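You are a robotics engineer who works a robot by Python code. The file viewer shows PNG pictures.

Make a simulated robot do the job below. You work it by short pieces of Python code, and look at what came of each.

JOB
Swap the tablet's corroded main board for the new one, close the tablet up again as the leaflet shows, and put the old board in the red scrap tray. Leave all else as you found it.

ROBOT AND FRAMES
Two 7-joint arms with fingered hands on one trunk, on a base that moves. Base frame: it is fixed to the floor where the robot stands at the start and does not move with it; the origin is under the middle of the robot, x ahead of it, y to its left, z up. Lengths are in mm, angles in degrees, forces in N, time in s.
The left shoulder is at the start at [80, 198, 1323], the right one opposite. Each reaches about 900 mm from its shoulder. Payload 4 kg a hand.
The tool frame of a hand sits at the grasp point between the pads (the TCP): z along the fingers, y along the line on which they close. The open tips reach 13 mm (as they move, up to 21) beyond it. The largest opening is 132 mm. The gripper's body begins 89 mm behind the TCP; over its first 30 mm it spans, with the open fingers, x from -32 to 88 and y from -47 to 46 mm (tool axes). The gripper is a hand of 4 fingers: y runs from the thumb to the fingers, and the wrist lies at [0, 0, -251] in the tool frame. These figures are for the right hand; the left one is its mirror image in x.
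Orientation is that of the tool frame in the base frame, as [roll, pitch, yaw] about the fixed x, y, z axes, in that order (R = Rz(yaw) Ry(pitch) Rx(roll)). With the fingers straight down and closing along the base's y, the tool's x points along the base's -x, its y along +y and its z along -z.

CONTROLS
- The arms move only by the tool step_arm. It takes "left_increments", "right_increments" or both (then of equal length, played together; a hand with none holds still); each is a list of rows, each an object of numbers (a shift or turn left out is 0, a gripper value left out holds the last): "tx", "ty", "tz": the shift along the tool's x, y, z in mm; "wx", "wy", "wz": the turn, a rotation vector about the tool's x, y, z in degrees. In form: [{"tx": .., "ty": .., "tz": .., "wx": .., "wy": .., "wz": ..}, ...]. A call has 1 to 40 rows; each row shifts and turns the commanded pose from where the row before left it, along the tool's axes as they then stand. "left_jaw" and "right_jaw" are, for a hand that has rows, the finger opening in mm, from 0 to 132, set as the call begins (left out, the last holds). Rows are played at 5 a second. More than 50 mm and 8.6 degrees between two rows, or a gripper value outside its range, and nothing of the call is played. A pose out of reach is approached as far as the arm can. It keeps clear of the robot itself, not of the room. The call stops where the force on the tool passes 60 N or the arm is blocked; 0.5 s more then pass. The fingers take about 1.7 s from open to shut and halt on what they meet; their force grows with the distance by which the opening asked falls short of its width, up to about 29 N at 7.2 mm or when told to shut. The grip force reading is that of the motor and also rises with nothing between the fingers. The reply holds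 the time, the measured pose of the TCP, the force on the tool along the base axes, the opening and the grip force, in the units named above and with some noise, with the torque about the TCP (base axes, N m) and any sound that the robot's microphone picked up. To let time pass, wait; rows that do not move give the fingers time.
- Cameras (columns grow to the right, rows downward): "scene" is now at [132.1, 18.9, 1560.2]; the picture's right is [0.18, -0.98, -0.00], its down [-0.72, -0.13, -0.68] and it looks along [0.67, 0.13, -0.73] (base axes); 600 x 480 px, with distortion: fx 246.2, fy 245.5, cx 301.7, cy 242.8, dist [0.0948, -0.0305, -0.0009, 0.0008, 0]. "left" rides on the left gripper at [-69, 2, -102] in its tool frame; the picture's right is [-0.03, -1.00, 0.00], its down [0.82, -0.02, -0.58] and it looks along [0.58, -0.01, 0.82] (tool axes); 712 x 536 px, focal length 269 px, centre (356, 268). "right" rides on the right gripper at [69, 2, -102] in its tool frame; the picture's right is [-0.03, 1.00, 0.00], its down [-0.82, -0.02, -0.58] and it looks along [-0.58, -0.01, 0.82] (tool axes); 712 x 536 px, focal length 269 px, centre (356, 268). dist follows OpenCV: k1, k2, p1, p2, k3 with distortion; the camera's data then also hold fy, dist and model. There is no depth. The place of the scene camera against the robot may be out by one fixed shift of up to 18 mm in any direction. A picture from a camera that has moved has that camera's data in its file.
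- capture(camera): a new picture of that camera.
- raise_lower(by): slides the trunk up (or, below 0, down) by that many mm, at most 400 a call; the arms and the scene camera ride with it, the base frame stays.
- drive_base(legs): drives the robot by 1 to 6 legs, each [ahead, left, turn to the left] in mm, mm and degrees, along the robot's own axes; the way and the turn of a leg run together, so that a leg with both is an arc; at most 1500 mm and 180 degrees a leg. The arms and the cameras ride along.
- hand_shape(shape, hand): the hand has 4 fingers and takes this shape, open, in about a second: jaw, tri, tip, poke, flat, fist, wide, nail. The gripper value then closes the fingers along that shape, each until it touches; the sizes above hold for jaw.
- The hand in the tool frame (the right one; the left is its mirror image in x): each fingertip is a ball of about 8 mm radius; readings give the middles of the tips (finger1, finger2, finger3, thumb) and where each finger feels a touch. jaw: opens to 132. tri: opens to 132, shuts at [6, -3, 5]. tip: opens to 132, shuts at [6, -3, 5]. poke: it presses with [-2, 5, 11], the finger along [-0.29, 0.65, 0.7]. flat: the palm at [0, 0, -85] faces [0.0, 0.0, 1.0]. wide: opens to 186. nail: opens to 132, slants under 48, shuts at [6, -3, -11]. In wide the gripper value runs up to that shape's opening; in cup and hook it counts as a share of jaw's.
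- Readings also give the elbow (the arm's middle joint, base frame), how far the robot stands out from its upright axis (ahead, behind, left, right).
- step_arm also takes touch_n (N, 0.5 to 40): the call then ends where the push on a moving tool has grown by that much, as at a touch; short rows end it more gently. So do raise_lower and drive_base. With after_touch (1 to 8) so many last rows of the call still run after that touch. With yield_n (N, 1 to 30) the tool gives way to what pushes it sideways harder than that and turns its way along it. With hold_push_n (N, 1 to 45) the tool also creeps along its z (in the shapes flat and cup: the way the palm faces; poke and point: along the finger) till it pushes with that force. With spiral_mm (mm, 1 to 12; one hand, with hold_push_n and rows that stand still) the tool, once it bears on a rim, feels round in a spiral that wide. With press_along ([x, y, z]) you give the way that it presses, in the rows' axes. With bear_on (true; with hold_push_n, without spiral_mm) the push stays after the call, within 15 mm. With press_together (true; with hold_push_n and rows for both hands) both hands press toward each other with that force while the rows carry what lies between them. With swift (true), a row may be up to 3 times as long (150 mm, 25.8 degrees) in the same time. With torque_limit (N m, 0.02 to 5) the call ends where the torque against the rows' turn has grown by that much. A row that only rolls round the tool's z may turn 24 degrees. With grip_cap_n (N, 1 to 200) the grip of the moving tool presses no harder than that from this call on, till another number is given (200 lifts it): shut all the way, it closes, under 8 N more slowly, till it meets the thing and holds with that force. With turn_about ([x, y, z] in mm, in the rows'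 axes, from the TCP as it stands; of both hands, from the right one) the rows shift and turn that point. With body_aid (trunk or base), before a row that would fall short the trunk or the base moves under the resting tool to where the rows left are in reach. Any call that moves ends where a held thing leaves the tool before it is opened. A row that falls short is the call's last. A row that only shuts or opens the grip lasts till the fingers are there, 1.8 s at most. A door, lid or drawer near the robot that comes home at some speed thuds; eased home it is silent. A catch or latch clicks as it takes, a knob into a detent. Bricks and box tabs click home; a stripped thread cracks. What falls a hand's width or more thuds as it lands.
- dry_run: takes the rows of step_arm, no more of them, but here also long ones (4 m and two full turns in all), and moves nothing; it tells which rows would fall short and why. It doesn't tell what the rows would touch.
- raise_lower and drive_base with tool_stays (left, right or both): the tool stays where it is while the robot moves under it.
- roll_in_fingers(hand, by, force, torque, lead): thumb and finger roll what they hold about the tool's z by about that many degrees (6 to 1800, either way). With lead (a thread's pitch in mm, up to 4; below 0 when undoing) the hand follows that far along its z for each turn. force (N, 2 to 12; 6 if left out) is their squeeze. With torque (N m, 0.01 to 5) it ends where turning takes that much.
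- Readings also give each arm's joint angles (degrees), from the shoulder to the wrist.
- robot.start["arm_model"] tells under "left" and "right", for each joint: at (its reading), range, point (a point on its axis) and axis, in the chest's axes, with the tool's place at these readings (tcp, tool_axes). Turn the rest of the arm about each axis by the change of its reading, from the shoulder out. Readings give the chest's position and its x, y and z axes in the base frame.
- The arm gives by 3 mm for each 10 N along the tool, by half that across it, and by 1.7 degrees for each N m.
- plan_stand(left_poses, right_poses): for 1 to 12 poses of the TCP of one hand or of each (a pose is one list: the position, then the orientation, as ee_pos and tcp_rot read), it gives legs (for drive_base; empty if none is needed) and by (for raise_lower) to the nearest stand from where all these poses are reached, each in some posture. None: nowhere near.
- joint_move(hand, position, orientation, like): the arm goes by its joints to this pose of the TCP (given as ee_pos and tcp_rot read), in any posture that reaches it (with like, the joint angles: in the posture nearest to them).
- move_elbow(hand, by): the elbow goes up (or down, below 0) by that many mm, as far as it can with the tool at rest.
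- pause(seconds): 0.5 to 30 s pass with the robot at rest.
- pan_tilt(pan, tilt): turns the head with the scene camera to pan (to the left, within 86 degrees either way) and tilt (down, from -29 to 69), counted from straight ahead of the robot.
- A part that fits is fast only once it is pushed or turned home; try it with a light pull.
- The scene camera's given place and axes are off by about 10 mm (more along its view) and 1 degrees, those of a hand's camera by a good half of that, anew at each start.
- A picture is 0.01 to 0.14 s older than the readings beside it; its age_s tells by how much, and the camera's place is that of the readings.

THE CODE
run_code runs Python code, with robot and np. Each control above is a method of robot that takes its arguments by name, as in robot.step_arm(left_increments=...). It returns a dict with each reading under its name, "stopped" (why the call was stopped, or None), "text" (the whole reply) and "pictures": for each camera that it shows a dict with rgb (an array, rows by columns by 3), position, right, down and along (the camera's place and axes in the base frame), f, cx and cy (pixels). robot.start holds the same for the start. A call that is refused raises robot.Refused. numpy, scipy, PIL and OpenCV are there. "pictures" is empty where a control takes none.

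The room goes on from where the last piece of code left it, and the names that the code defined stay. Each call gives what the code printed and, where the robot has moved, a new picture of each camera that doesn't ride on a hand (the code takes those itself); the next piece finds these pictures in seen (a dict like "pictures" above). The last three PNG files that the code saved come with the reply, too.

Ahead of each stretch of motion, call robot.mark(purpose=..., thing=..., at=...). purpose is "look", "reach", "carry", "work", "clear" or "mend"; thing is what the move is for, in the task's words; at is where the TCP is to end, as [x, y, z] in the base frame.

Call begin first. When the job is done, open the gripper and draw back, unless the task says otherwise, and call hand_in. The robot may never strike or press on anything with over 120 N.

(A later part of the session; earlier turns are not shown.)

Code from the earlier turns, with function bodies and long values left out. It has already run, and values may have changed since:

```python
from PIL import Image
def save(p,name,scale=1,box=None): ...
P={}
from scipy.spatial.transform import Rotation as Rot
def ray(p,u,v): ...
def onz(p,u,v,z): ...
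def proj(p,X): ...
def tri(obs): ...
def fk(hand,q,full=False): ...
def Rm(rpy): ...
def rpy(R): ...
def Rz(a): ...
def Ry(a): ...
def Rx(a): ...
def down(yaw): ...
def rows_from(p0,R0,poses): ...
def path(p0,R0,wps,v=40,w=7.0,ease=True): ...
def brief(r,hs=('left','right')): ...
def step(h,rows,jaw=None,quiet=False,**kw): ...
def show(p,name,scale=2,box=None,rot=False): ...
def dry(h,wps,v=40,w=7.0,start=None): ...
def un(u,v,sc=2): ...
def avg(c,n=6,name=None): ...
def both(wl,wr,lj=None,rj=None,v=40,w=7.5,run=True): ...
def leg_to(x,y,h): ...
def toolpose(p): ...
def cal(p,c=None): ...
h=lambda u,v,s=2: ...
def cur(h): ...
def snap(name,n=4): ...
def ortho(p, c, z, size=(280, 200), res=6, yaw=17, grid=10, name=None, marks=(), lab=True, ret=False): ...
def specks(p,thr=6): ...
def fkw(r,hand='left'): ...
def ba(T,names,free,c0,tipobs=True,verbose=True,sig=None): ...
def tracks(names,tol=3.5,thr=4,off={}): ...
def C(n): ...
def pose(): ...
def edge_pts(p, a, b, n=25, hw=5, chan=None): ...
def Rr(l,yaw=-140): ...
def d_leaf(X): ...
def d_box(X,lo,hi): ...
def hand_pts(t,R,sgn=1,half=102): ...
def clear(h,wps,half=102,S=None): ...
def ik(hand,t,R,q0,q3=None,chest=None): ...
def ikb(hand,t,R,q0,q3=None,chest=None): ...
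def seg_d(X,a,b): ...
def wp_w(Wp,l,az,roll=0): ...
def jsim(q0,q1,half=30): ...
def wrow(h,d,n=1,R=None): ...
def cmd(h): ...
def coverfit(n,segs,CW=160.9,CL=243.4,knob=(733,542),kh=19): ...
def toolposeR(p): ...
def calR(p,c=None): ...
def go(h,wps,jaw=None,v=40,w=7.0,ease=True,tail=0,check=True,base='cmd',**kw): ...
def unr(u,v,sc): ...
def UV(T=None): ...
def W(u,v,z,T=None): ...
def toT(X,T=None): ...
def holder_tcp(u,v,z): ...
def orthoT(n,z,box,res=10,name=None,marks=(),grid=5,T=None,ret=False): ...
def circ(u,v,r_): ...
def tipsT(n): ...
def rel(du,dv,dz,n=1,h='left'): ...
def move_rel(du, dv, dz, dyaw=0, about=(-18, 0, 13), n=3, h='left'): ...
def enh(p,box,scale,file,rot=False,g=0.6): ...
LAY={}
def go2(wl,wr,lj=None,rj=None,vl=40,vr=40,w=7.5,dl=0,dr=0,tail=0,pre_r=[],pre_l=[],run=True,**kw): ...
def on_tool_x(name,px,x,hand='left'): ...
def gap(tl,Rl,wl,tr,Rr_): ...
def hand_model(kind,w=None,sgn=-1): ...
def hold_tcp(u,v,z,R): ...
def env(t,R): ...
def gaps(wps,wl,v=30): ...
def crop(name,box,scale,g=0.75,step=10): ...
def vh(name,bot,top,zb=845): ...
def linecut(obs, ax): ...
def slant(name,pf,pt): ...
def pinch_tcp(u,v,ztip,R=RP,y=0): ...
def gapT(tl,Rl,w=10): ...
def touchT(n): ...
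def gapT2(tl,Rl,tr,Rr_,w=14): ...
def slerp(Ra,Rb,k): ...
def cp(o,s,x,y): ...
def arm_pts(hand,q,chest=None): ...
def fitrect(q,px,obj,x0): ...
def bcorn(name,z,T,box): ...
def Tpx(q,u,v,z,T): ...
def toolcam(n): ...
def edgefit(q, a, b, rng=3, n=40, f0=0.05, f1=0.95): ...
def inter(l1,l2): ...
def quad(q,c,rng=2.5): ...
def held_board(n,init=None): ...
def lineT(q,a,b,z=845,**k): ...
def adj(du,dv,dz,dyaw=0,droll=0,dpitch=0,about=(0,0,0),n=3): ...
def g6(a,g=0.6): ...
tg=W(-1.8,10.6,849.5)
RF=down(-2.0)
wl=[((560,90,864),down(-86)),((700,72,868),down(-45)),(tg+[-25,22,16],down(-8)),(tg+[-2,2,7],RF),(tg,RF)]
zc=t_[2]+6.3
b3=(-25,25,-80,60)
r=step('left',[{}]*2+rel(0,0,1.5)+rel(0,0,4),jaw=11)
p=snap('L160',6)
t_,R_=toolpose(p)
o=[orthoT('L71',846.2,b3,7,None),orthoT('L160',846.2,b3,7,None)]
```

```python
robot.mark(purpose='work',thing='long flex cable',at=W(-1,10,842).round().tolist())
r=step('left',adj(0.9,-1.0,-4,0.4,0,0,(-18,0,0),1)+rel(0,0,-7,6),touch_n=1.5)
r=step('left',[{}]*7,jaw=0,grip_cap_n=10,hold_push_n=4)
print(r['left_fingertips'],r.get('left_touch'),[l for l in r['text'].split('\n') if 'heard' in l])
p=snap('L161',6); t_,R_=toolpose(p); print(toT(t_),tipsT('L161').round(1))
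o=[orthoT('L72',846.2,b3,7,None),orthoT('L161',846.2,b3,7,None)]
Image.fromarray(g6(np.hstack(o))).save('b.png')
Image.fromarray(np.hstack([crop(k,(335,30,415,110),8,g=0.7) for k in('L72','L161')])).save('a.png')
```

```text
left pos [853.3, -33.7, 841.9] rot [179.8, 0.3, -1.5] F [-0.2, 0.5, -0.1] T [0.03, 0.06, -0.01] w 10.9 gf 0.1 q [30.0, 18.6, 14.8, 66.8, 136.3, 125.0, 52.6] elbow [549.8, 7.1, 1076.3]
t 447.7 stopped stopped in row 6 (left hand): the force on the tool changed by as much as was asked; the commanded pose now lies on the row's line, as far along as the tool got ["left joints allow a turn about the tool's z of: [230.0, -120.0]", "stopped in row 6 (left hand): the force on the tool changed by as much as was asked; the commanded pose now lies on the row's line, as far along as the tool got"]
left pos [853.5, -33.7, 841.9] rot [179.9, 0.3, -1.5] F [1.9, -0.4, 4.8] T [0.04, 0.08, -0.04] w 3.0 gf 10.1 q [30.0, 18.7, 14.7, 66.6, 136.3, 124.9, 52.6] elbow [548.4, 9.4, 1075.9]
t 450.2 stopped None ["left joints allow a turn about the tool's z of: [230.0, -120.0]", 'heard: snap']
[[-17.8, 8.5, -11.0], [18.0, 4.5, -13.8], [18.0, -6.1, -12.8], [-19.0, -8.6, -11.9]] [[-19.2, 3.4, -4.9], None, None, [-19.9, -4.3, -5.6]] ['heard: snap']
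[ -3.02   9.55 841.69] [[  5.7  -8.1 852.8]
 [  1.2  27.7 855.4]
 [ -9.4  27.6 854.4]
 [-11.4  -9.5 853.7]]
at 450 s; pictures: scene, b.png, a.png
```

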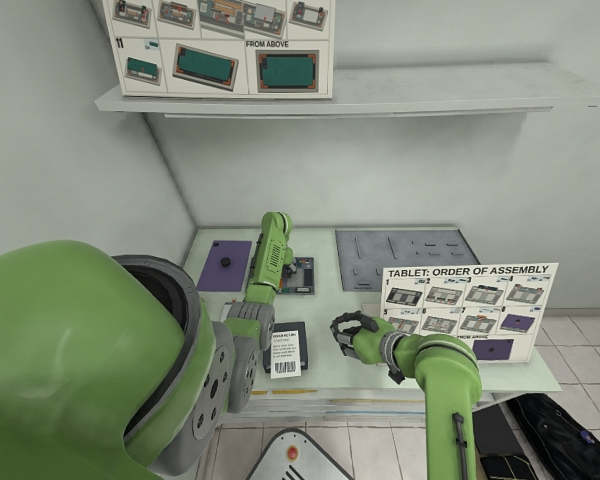

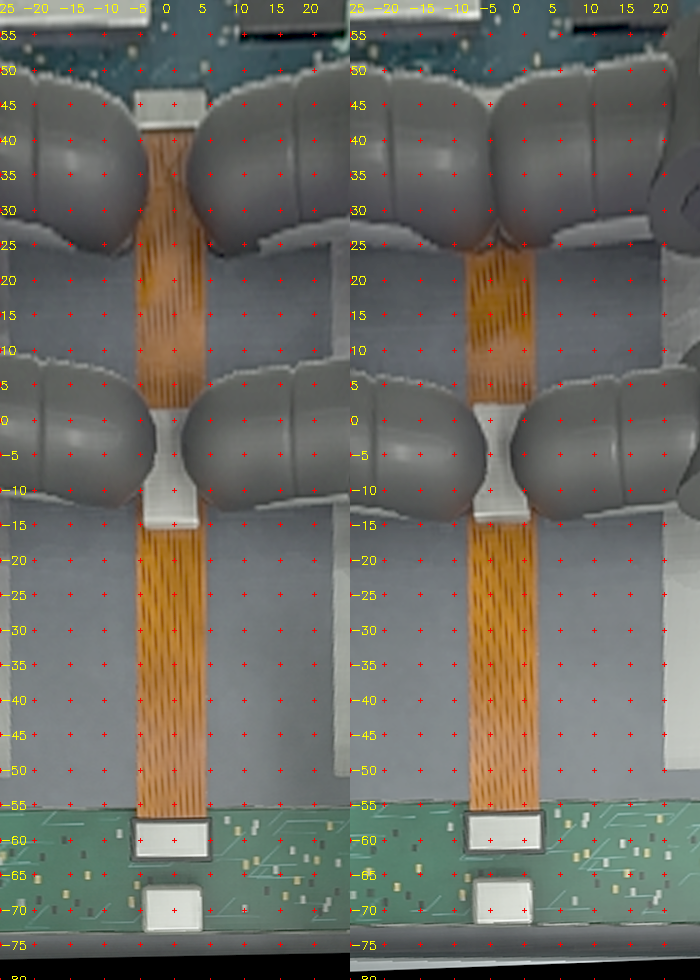

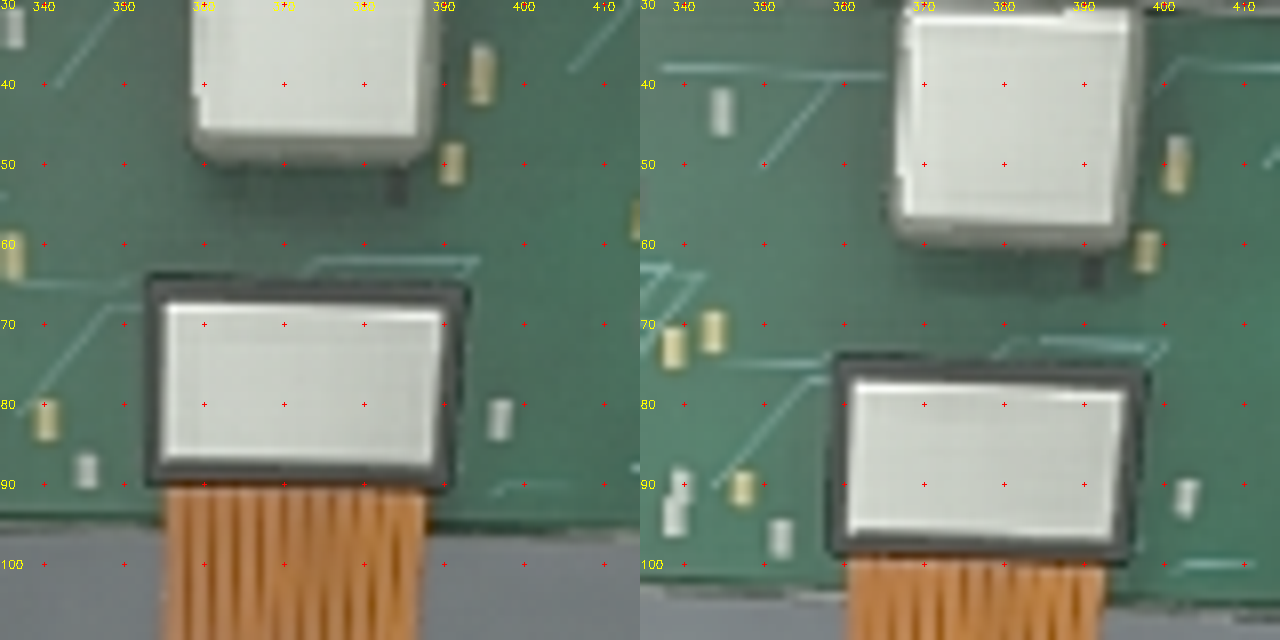

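```python
robot.mark(purpose='clear',thing='long flex cable',at=W(-2,10,862).round().tolist())
r=step('left',[{}]+rel(0,0,1.5)+rel(0,0,3)+rel(0,0,7)+rel(0,0,8),jaw=14)
print([l for l in r['text'].split('\n') if 'heard' in l])
p=snap('L162',6)
o=[orthoT('L71',846.2,b3,7,None),orthoT('L162',846.2,b3,7,None)]
Image.fromarray(g6(np.hstack(o))).save('a.png')
for k in ['L%d'%i for i in range(57,71)]: print(k,toolpose(P[k])[0].round(1),toT(toolpose(P[k])[0]).round(1),Rot.from_matrix(toolpose(P[k])[1]).as_euler('xyz',degrees=True).round(1),P[k]['tips'].round(1)[[0,3]].tolist())
for k in('batL','batR'): print(k,LAY[k][0],Rot.from_matrix(LAY[k][1]).as_euler('xyz',degrees=True))
print([ (k,[n for n in P if P[n] is P[k] and n!=k]) for k in ('batL_ref','batR_ref','batL_held','batR_held','strip_ref','plate_held')])
show(P['L69'],'b.png',1.4); show(P['L70'],'c.png',1.4)
```

```text
left pos [852.2, -32.2, 860.5] rot [179.9, 0.2, -1.5] F [0.4, -0.3, -0.3] T [-0.01, 0.02, 0.02] w 13.5 gf 0.1 q [30.2, 17.4, 17.4, 68.2, 133.4, 129.5, 49.5] elbow [546.7, 9.7, 1077.7]
t 452.4 stopped None ["left joints allow a turn about the tool's z of: [230.0, -120.0]"]
[]
L57 [835.2  18.2 860.6] [-52.7 -10.  860.6] [179.9  -0.1  -2.3] [[-17.3, 35.3, -6.6], [-19.4, -35.5, -4.5]]
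L58 [838.8  17.9 844.8] [-52.6  -6.4 844.8] [180.   -0.2  -2.3] [[-17.7, 31.9, -8.8], [-18.8, -32.5, -8.9]]
L59 [838.6  18.4 848.3] [-53.   -6.6 848.3] [-179.7   -0.    -2.1] [[-17.8, 32.6, -8.0], [-19.6, -30.1, -8.7]]
L60 [837.6  17.8 853.9] [-52.4  -7.5 853.9] [176.8   0.   -2.1] [[-18.9, 31.7, -7.9], [-19.6, -30.1, -8.7]]
L61 [698.3 127.4 848.5] [-156.5 -151.1  848.5] [179.9  -0.2  -2.3] [[-18.9, 31.7, -7.9], [-19.6, -30.1, -8.7]]
L62 [697.8 124.6 859.9] [-153.6 -151.5  859.9] [180.   -0.3  -2.2] [[-17.5, 33.7, -6.1], [-18.4, -34.7, -6.6]]
L63 [834.  -87.1 859. ] [ 52.6  -7.  859. ] [-179.8    0.2   -2.2] [[-18.1, 35.1, -5.9], [-18.4, -34.7, -6.6]]
L64 [832.1 -85.5 845.7] [ 51.1  -9.  845.7] [-179.8    0.2   -2.2] [[-17.7, 31.5, -10.5], [-19.5, -31.9, -8.4]]
L65 [830.6 -84.1 845.1] [ 49.7 -10.6 845.1] [176.    0.2  -2.1] [[-16.9, 32.7, -7.6], [-17.9, -29.6, -10.1]]
L66 [848.8 -83.9 855.5] [ 48.8   7.6 855.5] [-180.     0.    -2.4] [[-18.5, 34.8, -6.2], [-17.3, -35.6, -6.0]]
L67 [845.4 -87.9 844.3] [ 52.9   4.4 844.3] [-179.7   -0.2   -2.4] [[-17.8, 31.9, -10.3], [-17.7, -32.1, -9.6]]
L68 [845.7 -88.2 849.8] [ 53.2   4.7 849.8] [179.8   1.5  -2.6] [[-17.8, 30.9, -9.0], [-18.6, -31.6, -8.5]]
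L69 [709.   40.1 849.7] [ -69.6 -136.9  849.7] [-179.6   -0.    -2. ] [[-17.8, 30.9, -9.0], [-18.6, -31.6, -8.5]]
L70 [710.7  40.5 857. ] [ -70.1 -135.3  857. ] [-179.7    0.1   -2.2] [[-17.8, 33.9, -5.5], [-18.6, -33.7, -7.3]]
batL [696.27 125.88 844.95] [179.98  -0.11  -2.26]
batR [710.47  41.95 843.4 ] [-179.66    0.27   -2.09]
[('batL_ref', ['L57']), ('batR_ref', ['L63']), ('batL_held', ['L60']), ('batR_held', ['L68']), ('strip_ref', ['L47']), ('plate_held', ['L40'])]
at 452 s; pictures: scene, a.png, b.png, c.png
```

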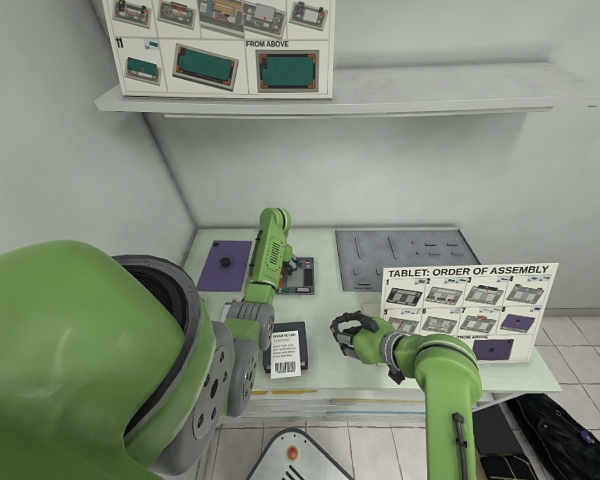

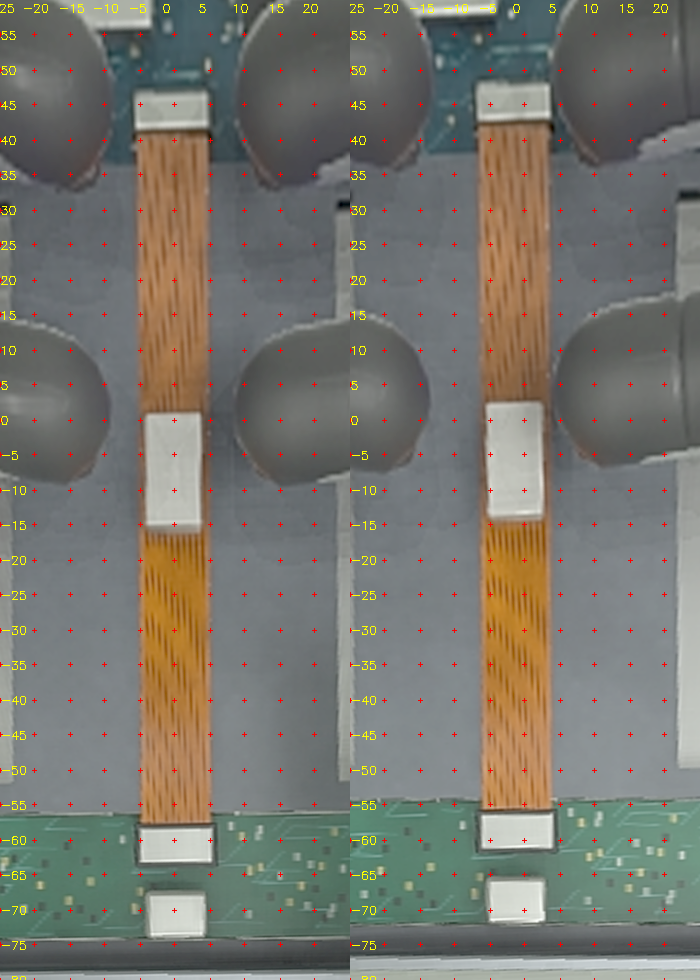

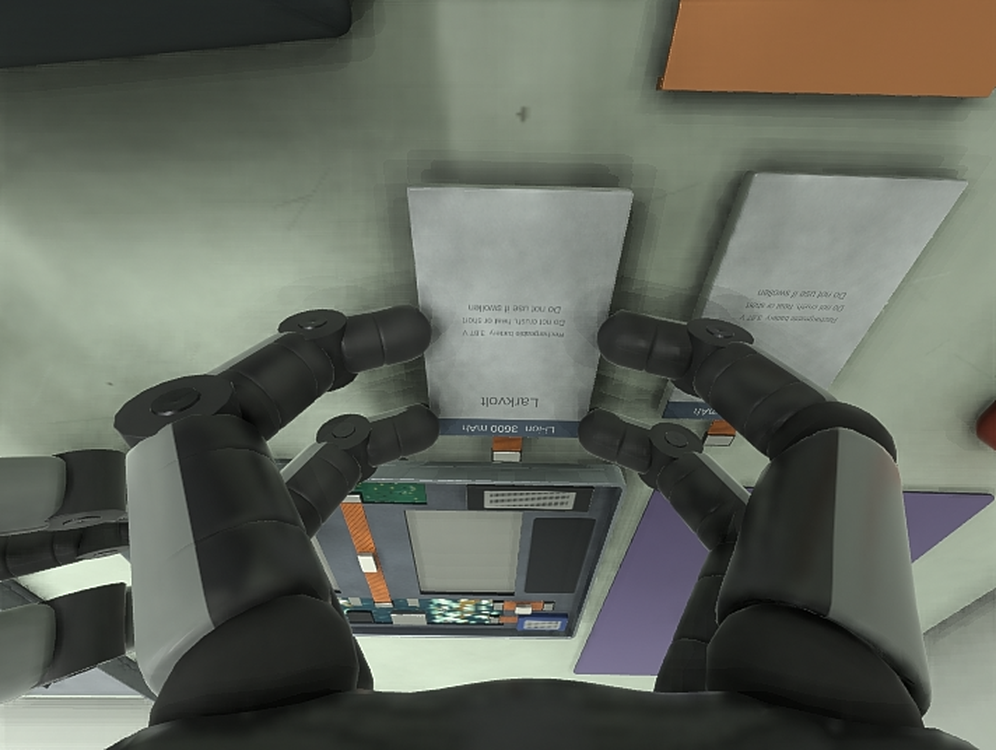

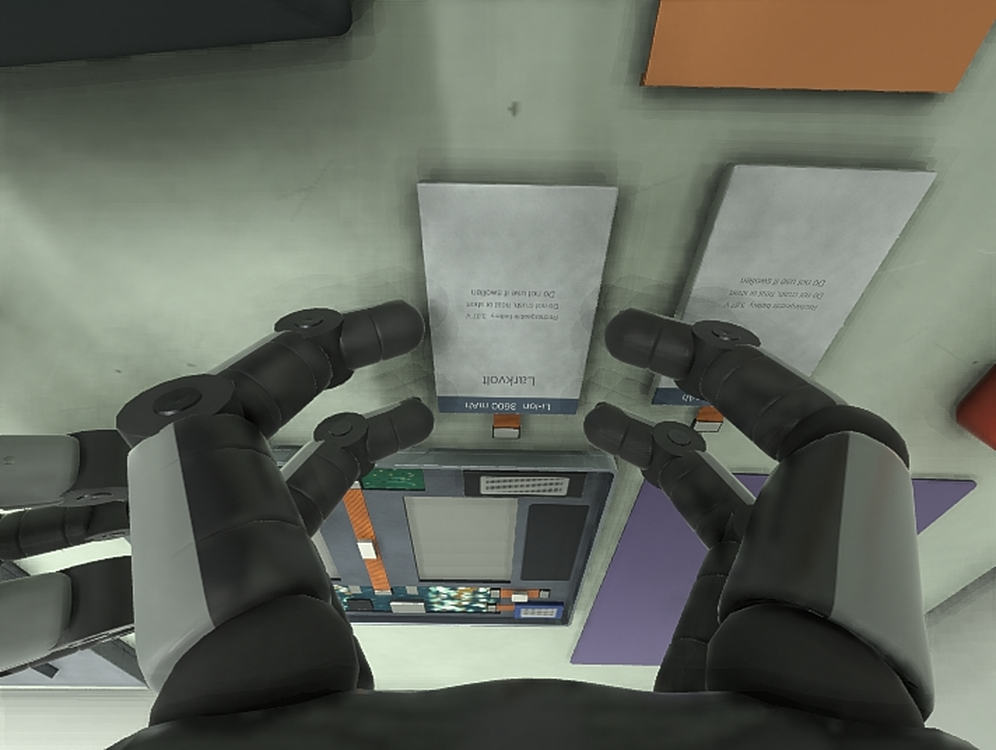

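```python
RB2=down(-2.1); tb=np.array([704,41.3,843.])
robot.mark(purpose='reach',thing='right battery',at=tb.round().tolist())
r=go('left',[((815,-12,874),RB2),(tb+[20,-8,28],RB2),(tb+[0,0,12],RB2)],jaw=55,v=30,tail=1)
p=snap('L163',6)
def batfit(n,c0,z,W_=55.,L_=83.):
    # corners near-right, near-left, far-left, far-right (right = +u); returns pose in world
    q=C(n); cc=quad(q,c0,2.5); obj=[(-L_/2,-W_/2,0),(-L_/2,W_/2,0),(L_/2,W_/2,0),(L_/2,-W_/2,0)]
    X=np.array([onz(q,*k,z) for k in cc]); return X,cc
TBR=dict(c=np.array([695,41,0]),yaw=-2.1)
t_,R_=toolpose(p); print(t_,toT(t_+p['tips']@R_.T,TBR).round(1))
orthoT('L163',845.3,(-50,50,-55,70),8,'b.png',T=TBR)
```

```text
left pos [701.8, 39.7, 855.7] rot [179.9, -0.1, -2.1] F [1.0, 0.0, 1.0] T [-0.06, -0.01, -0.02] w 55.0 gf 0.0 q [39.3, -15.8, 28.5, 95.8, 127.1, 138.6, 33.6] elbow [399.6, 34.5, 1046.9]
t 454.4 stopped None ["left joints allow a turn about the tool's z of: [220.0, -140.0]"]
[702.62  40.25 856.08] [[ 36.  -10.2 862.5]
 [ 34.7  24.8 861.8]
 [-35.9  25.6 862.7]
 [-35.  -11.  862. ]]
at 454 s; pictures: scene, b.png
```

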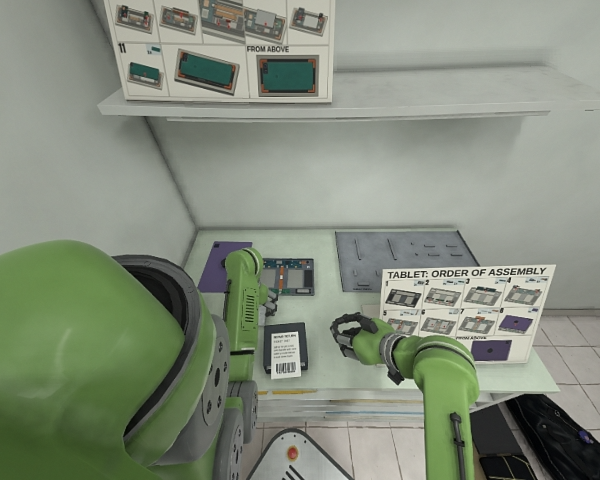

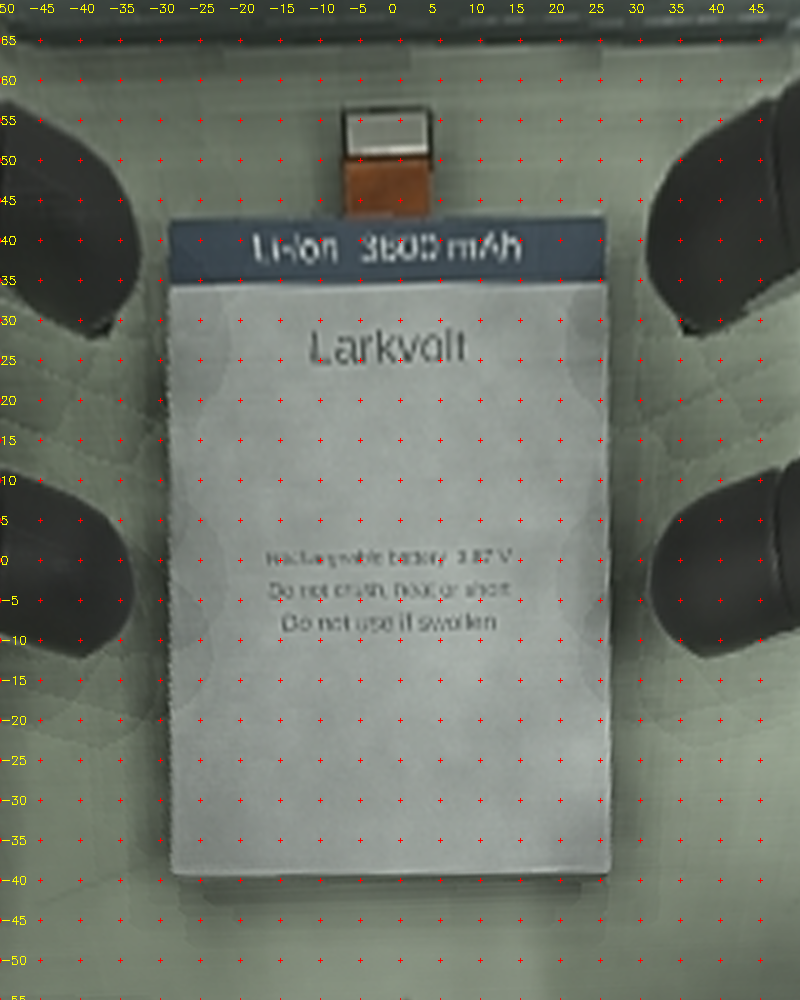

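```python
r=step('left',rel(-1.2,0,-9,2)+rel(0,0,-8,6),touch_n=2)
print(r['left_fingertips'],r.get('left_touch'))
r=step('left',[{}]*5,jaw=25,grip_cap_n=16)
print(r['left_fingertips'],r.get('left_touch'))
p=snap('L164',4)
if r.get('left_touch') and sum(x is not None for x in r['left_touch'])>=3:
    robot.mark(purpose='carry',thing='right battery',at=W(50,-3,845).round().tolist())
    r=step('left',rel(0,0,3)+rel(0,0,4)+rel(0,0,5)+[{}])
    print(r['left_fingertips'],r.get('left_touch'))
p=snap('L165',5); show(p,'a.png',1.5)
OBB=[(-41,27.35,0),(-41,-27.35,0),(41,-27.35,0),(41,27.35,0)]
def held_bat(n,x0=(-5.5,0,-3,0,0,0)):
    q=toolcam(n); c0=proj(q,np.array(OBB)@Rm(list(x0[3:])).T+x0[:3])
    for rng in (5,2):
        L=[edgefit(q,c0[0],c0[1],rng),edgefit(q,c0[1],c0[2],rng,f0=0.03,f1=0.25),edgefit(q,c0[2],c0[3],rng,f0=0.1,f1=0.35),edgefit(q,c0[3],c0[0],rng,f0=0.75,f1=0.97)]
        c0=np.array([inter(L[i-1],L[i]) for i in range(4)])
    return c0
print(held_bat('L164').round(1).tolist(),held_bat('L165').round(1).tolist())
```

```text
left pos [704.1, 41.2, 843.3] rot [-180.0, 0.0, -2.1] F [-1.0, -1.0, -0.4] T [-0.04, -0.01, -0.04] w 55.0 gf 0.0 q [39.6, -14.7, 26.1, 95.0, 129.6, 135.1, 35.9] elbow [399.4, 32.6, 1043.8]
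t 456.3 stopped stopped in row 7 (left hand): the force on the tool changed by as much as was asked; the commanded pose now lies on the row's line, as far along as the tool got ["left joints allow a turn about the tool's z of: [220.0, -140.0]", "stopped in row 7 (left hand): the force on the tool changed by as much as was asked; the commanded pose now lies on the row's line, as far along as the tool got"]
[[-17.8, 35.5, -6.4], [17.2, 34.2, -5.6], [18.0, -36.4, -6.7], [-18.6, -35.5, -6.0]] None
left pos [704.3, 41.4, 842.7] rot [-180.0, 0.0, -2.0] F [-0.5, -0.4, 2.2] T [0.07, 0.11, 0.02] w 50.4 gf 15.9 q [39.4, -14.6, 26.3, 94.8, 129.2, 135.5, 35.7] elbow [399.4, 32.6, 1043.8]
t 458.1 stopped None ["left joints allow a turn about the tool's z of: [220.0, -140.0]"]
[[-17.2, 30.7, -9.2], [18.6, 30.4, -8.9], [17.9, -32.0, -8.6], [-19.5, -30.9, -7.7]] [[-21.1, 27.7, -0.6], [17.9, 28.0, -1.2], [20.3, -28.2, -1.8], [-18.7, -27.8, -0.1]]
left pos [702.8, 41.9, 856.0] rot [-179.9, -0.2, -2.0] F [0.0, 0.3, -0.5] T [-0.02, -0.03, -0.01] w 50.8 gf 16.0 q [39.8, -15.5, 28.4, 95.5, 127.3, 138.4, 33.3] elbow [402.8, 31.8, 1045.7]
t 458.9 stopped None ["left joints allow a turn about the tool's z of: [220.0, -140.0]"]
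[[-17.2, 30.7, -9.2], [18.6, 30.4, -8.9], [17.9, -32.0, -8.6], [-19.1, -32.4, -7.1]] [[-21.1, 27.7, -0.7], [17.5, 28.1, -0.8], [20.2, -27.2, -1.1], [-19.4, -27.6, -0.5]]
[[293.2, 155.0], [448.8, 158.2], [413.2, 320.6], [310.4, 320.3]] [[293.5, 154.9], [448.6, 157.8], [413.8, 320.5], [310.6, 320.3]]
at 459 s; pictures: scene, a.png
```

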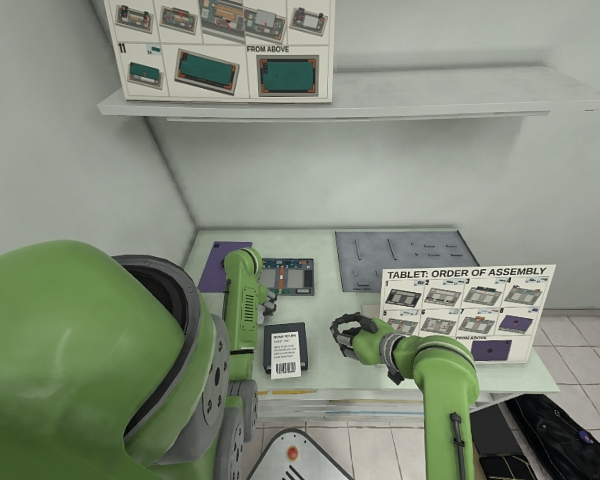

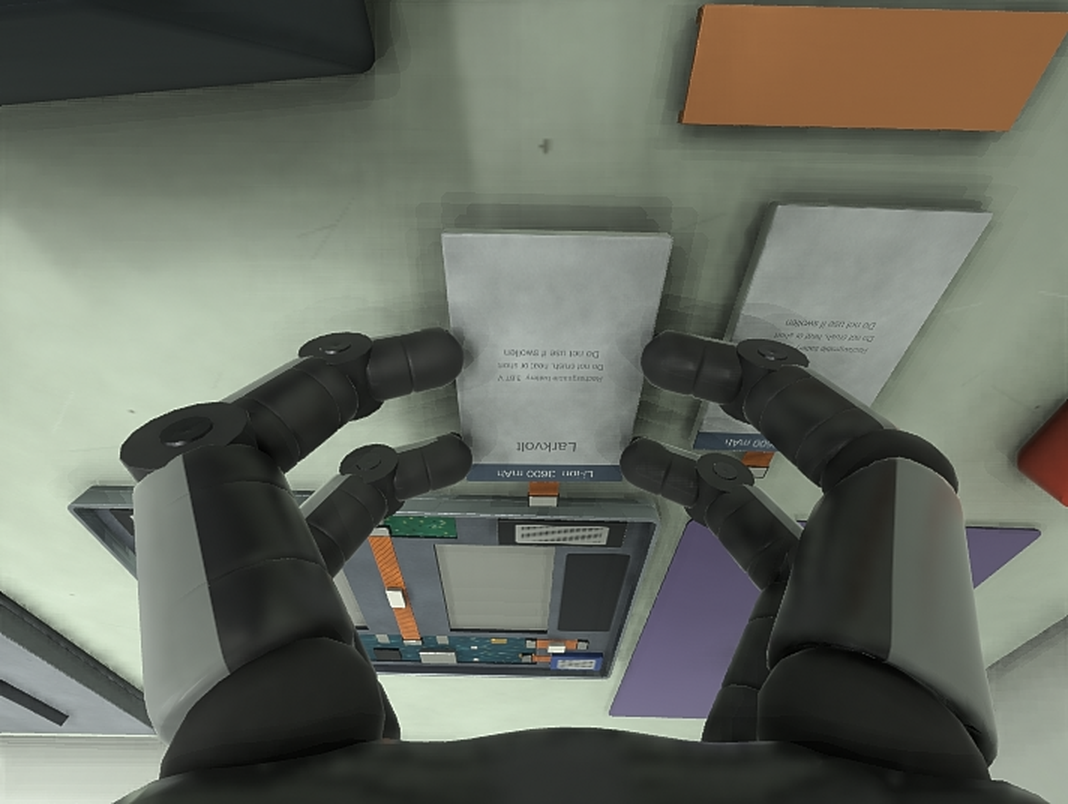

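```python
x,e=fitrect(toolcam('L165'),held_bat('L165'),OBB,[-5,0,-3,0,0,0]); print(x.round(2),e); XBAT=x
Rt=down(-1.75+x[5]); tg=W(50,-8.2,853.5)-Rt@x[:3]
r=go('left',[((716,30,864),RB2),((790,-42,865),Rt),(tg+[-5,5,9],Rt),(tg,Rt)],v=20,tail=1)
print(r['left_fingertips'],r.get('left_touch'))
p=snap('L166',6); t_,R_=toolpose(p)
c=held_bat('L166'); print(c.round(1).tolist())
x,e=fitrect(toolcam('L166'),c,OBB,XBAT); print(x.round(2),e)
BB=np.array(OBB)@Rm(XBAT[3:]).T+XBAT[:3]; print(toT(t_+BB@R_.T).round(2))
orthoT('L166',845,(0,105,-65,60),8,'b.png')
show(p,'a.png',1.5)
```

```text
[-7.23 -0.48 -1.82 -1.76  0.15 -0.15] 0.21315038148503618
left pos [842.2, -84.6, 850.7] rot [180.0, 0.1, -2.0] F [-0.2, 0.2, -0.9] T [0.03, -0.04, -0.03] w 51.0 gf 15.9 q [23.8, 18.2, 14.6, 67.8, 135.9, 125.5, 58.0] elbow [541.6, -10.7, 1083.5]
t 461.6 stopped None ["left joints allow a turn about the tool's z of: [240.0, -110.0]"]
[[-18.2, 32.6, -9.1], [17.8, 31.8, -7.5], [18.7, -31.1, -8.8], [-18.4, -30.8, -7.8]] [[-20.9, 28.5, -1.1], [17.2, 29.0, 0.5], [21.7, -26.9, -0.9], [-20.5, -26.6, -0.9]]
[[291.0, 154.3], [446.6, 158.3], [412.9, 320.8], [309.0, 320.0]]
[-7.3   0.36 -2.01 -1.04  0.1  -0.17] 0.28428659777654275
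[[ 77.27 -46.36 853.2 ]
 [ 22.6  -46.85 851.58]
 [ 21.87  35.15 851.66]
 [ 76.54  35.63 853.29]]
at 462 s; pictures: scene, b.png, a.png
```

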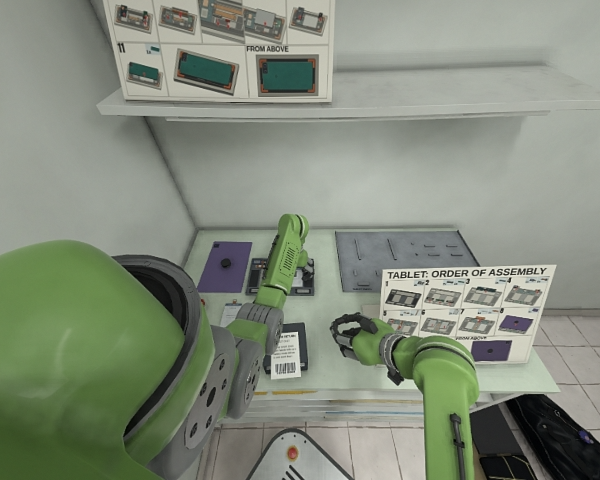

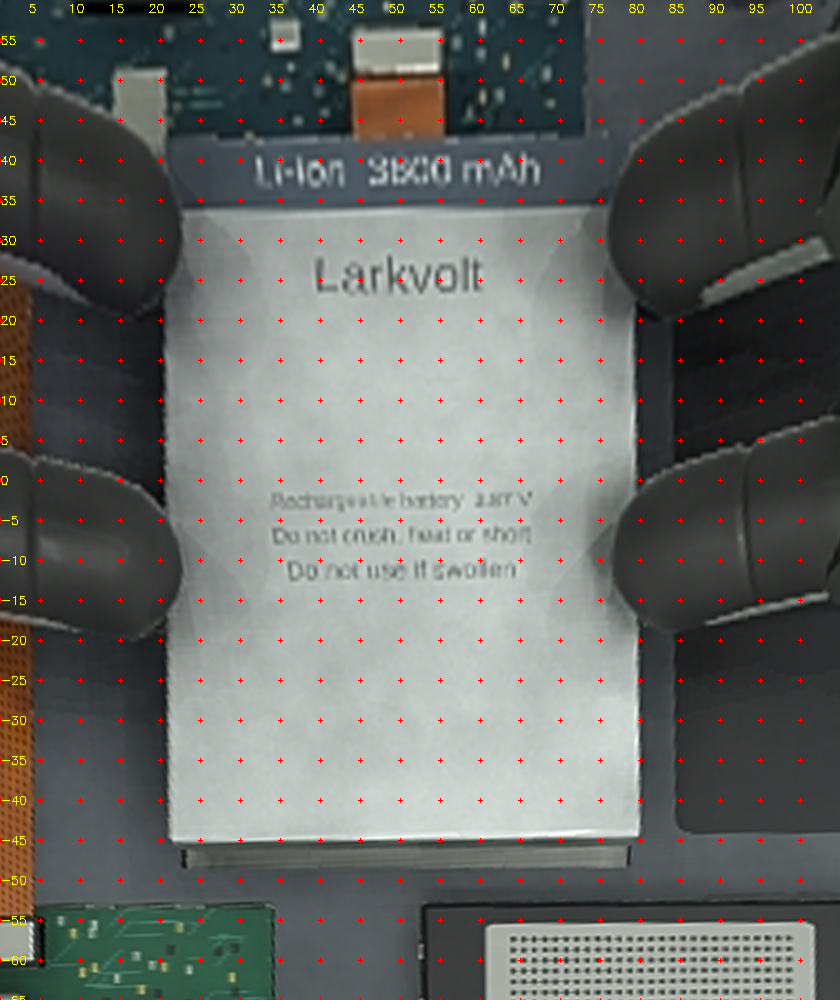

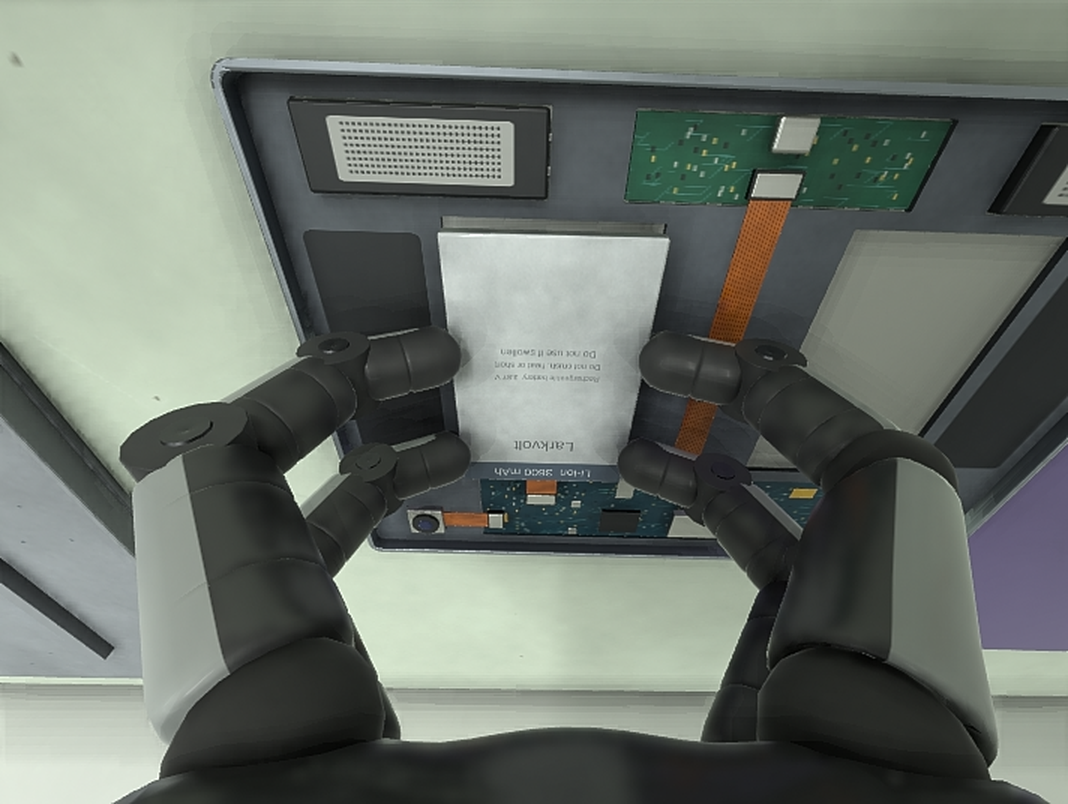

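```python
XBAT=x.copy(); BB=np.array(OBB)@Rm(XBAT[3:]).T+XBAT[:3]
r=step('left',adj(0,-1.3,-1.0,-0.05,1.0,0,XBAT[:3],2)+rel(0,0,-8,8),touch_n=2)
print(r['left_fingertips'],r.get('left_touch'))
p=snap('L167',6); t_,R_=toolpose(p)
c=held_bat('L167'); x,e=fitrect(toolcam('L167'),c,OBB,XBAT); print(x.round(2),e)
print(toT(t_+(np.array(OBB)@Rm(x[3:]).T+x[:3])@R_.T).round(2))
b4=(10,95,-60,55)
Image.fromarray(g6(np.hstack([orthoT('L167',845,b4,8,None),orthoT('L67',845,b4,8,None)]),0.8)).save('b.png')
```

```text
left pos [840.8, -86.6, 848.0] rot [-179.2, 0.0, -2.0] F [-0.1, -0.8, -1.7] T [-0.24, -0.07, 0.01] w 51.0 gf 16.1 q [23.3, 18.0, 14.4, 67.8, 135.4, 125.0, 58.6] elbow [540.0, -11.7, 1083.7]
t 463.4 stopped stopped in row 6 (left hand): the force on the tool changed by as much as was asked; the commanded pose now lies on the row's line, as far along as the tool got ["left joints allow a turn about the tool's z of: [240.0, -110.0]", 'heard: snap', "stopped in row 6 (left hand): the force on the tool changed by as much as was asked; the commanded pose now lies on the row's line, as far along as the tool got"]
[[-18.2, 32.6, -9.1], [17.8, 32.3, -9.2], [18.7, -31.1, -8.8], [-18.4, -30.8, -7.8]] [[-20.6, 28.9, -0.8], [17.1, 29.2, -1.0], [21.3, -27.2, -1.1], [-21.5, -26.9, 0.2]]
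[-7.25  0.21 -1.92 -1.69  0.4  -0.26] 0.4276563685416761
[[ 77.09 -47.84 849.37]
 [ 22.4  -48.29 848.5 ]
 [ 21.72  33.71 848.99]
 [ 76.41  34.16 849.86]]
at 463 s; pictures: scene, b.png
```

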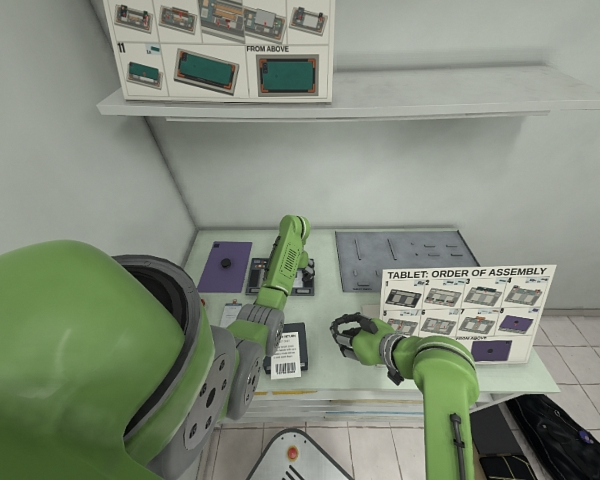

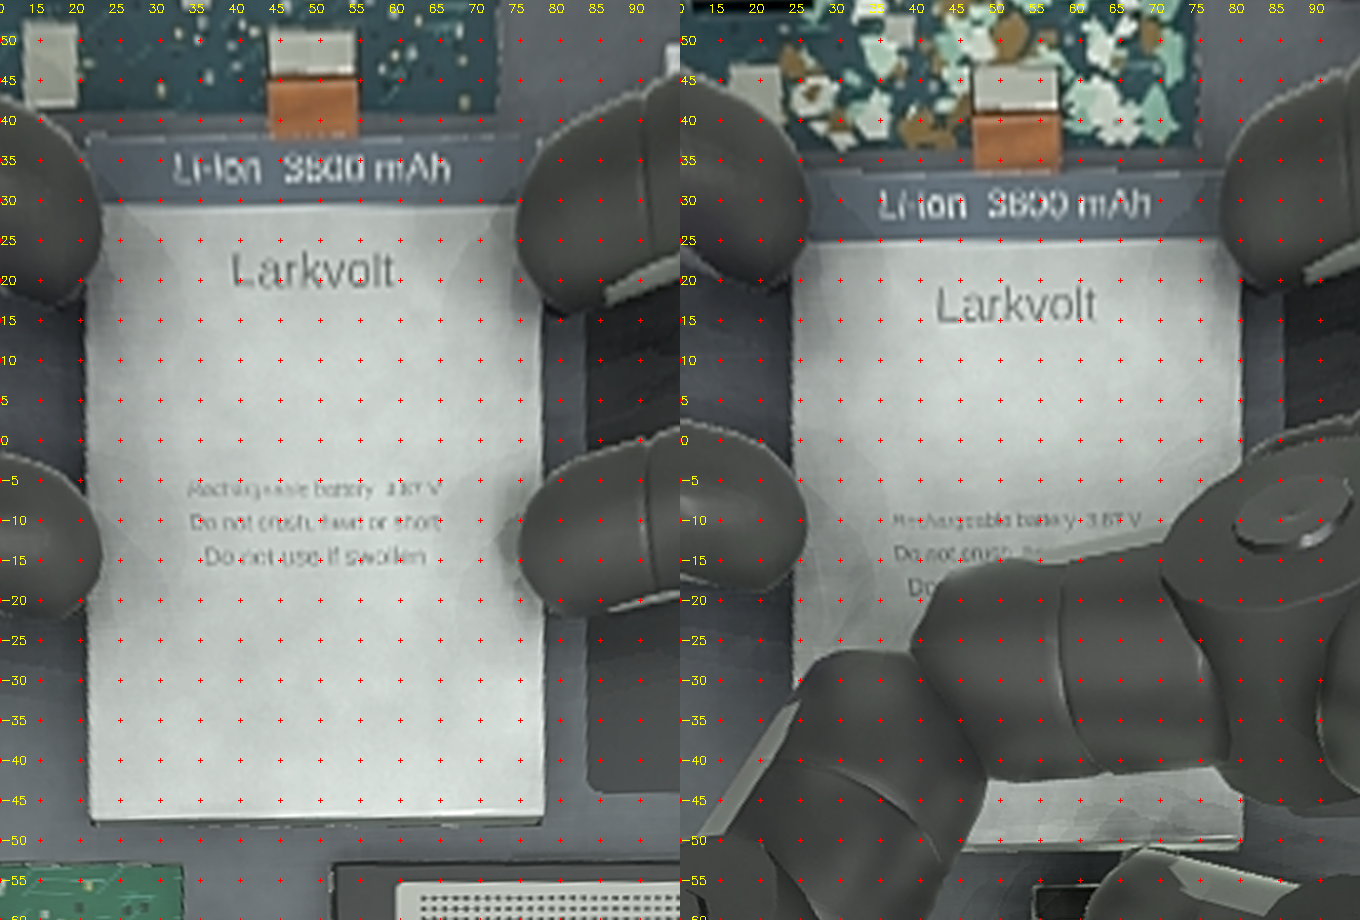

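```python
robot.mark(purpose='work',thing='right battery',at=W(50,-3,845).round().tolist())
r=step('left',[{}]*4,hold_push_n=7)
robot.mark(purpose='clear',thing='right battery',at=W(50,-3,862).round().tolist())
r=step('left',rel(0,0,1.5)+rel(0,0,2.5)+rel(0,0,3)+rel(0,0,8)+rel(0,0,4),jaw=55)
print([l for l in r['text'].split('\n') if 'heard' in l])
p=snap('L168',6)
Image.fromarray(g6(np.hstack([orthoT('L168',848.3,b4,7,None),orthoT('L63',848.3,b4,7,None)]),0.8)).save('a.png')
tb=np.array([696.5,126,843.]); RB2=down(-2.2)
robot.mark(purpose='reach',thing='left battery',at=tb.round().tolist())
r=go('left',[((815,-45,872),RB2),((725,90,872),RB2),(tb+[3,-4,20],RB2),(tb+[0,0,12],RB2)],v=34,tail=1)
p=snap('L169',6)
TBL=dict(c=np.array([693,126,0]),yaw=-2.2)
t_,R_=toolpose(p); print(t_,toT(t_+p['tips']@R_.T,TBL).round(1))
orthoT('L169',845.3,(-50,50,-55,70),8,'b.png',T=TBL)
```

```text
left pos [838.6, -84.9, 847.8] rot [-179.3, -0.2, -2.0] F [-1.9, 0.8, 7.0] T [-0.25, 0.05, 0.0] w 50.9 gf 15.9 q [23.3, 18.3, 14.1, 67.5, 135.9, 124.1, 59.1] elbow [540.0, -11.7, 1083.7]
t 464.5 stopped None ["left joints allow a turn about the tool's z of: [240.0, -110.0]"]
left pos [840.3, -85.7, 861.6] rot [-178.8, 0.1, -2.0] F [-0.8, -0.2, -0.3] T [0.04, -0.04, -0.01] w 55.0 gf 0.0 q [23.1, 17.7, 16.2, 68.3, 132.9, 128.3, 56.7] elbow [543.3, -13.2, 1083.2]
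t 466.0 stopped None ["left joints allow a turn about the tool's z of: [240.0, -110.0]"]
[]
left pos [695.2, 126.5, 853.9] rot [179.8, -0.2, -1.9] F [-0.4, 0.0, 0.3] T [0.0, 0.01, 0.01] w 55.3 gf 0.1 q [54.3, -15.6, 30.0, 93.3, 128.2, 137.5, 19.5] elbow [404.5, 40.7, 1049.5]
t 468.4 stopped None ["left joints allow a turn about the tool's z of: [200.0, -160.0]"]
[695.71 126.21 852.77] [[ 34.3 -15.1 857.7]
 [ 35.   21.3 859.2]
 [-35.4  20.  858.7]
 [-35.2 -15.8 859.3]]
at 468 s; pictures: scene, a.png, b.png
```

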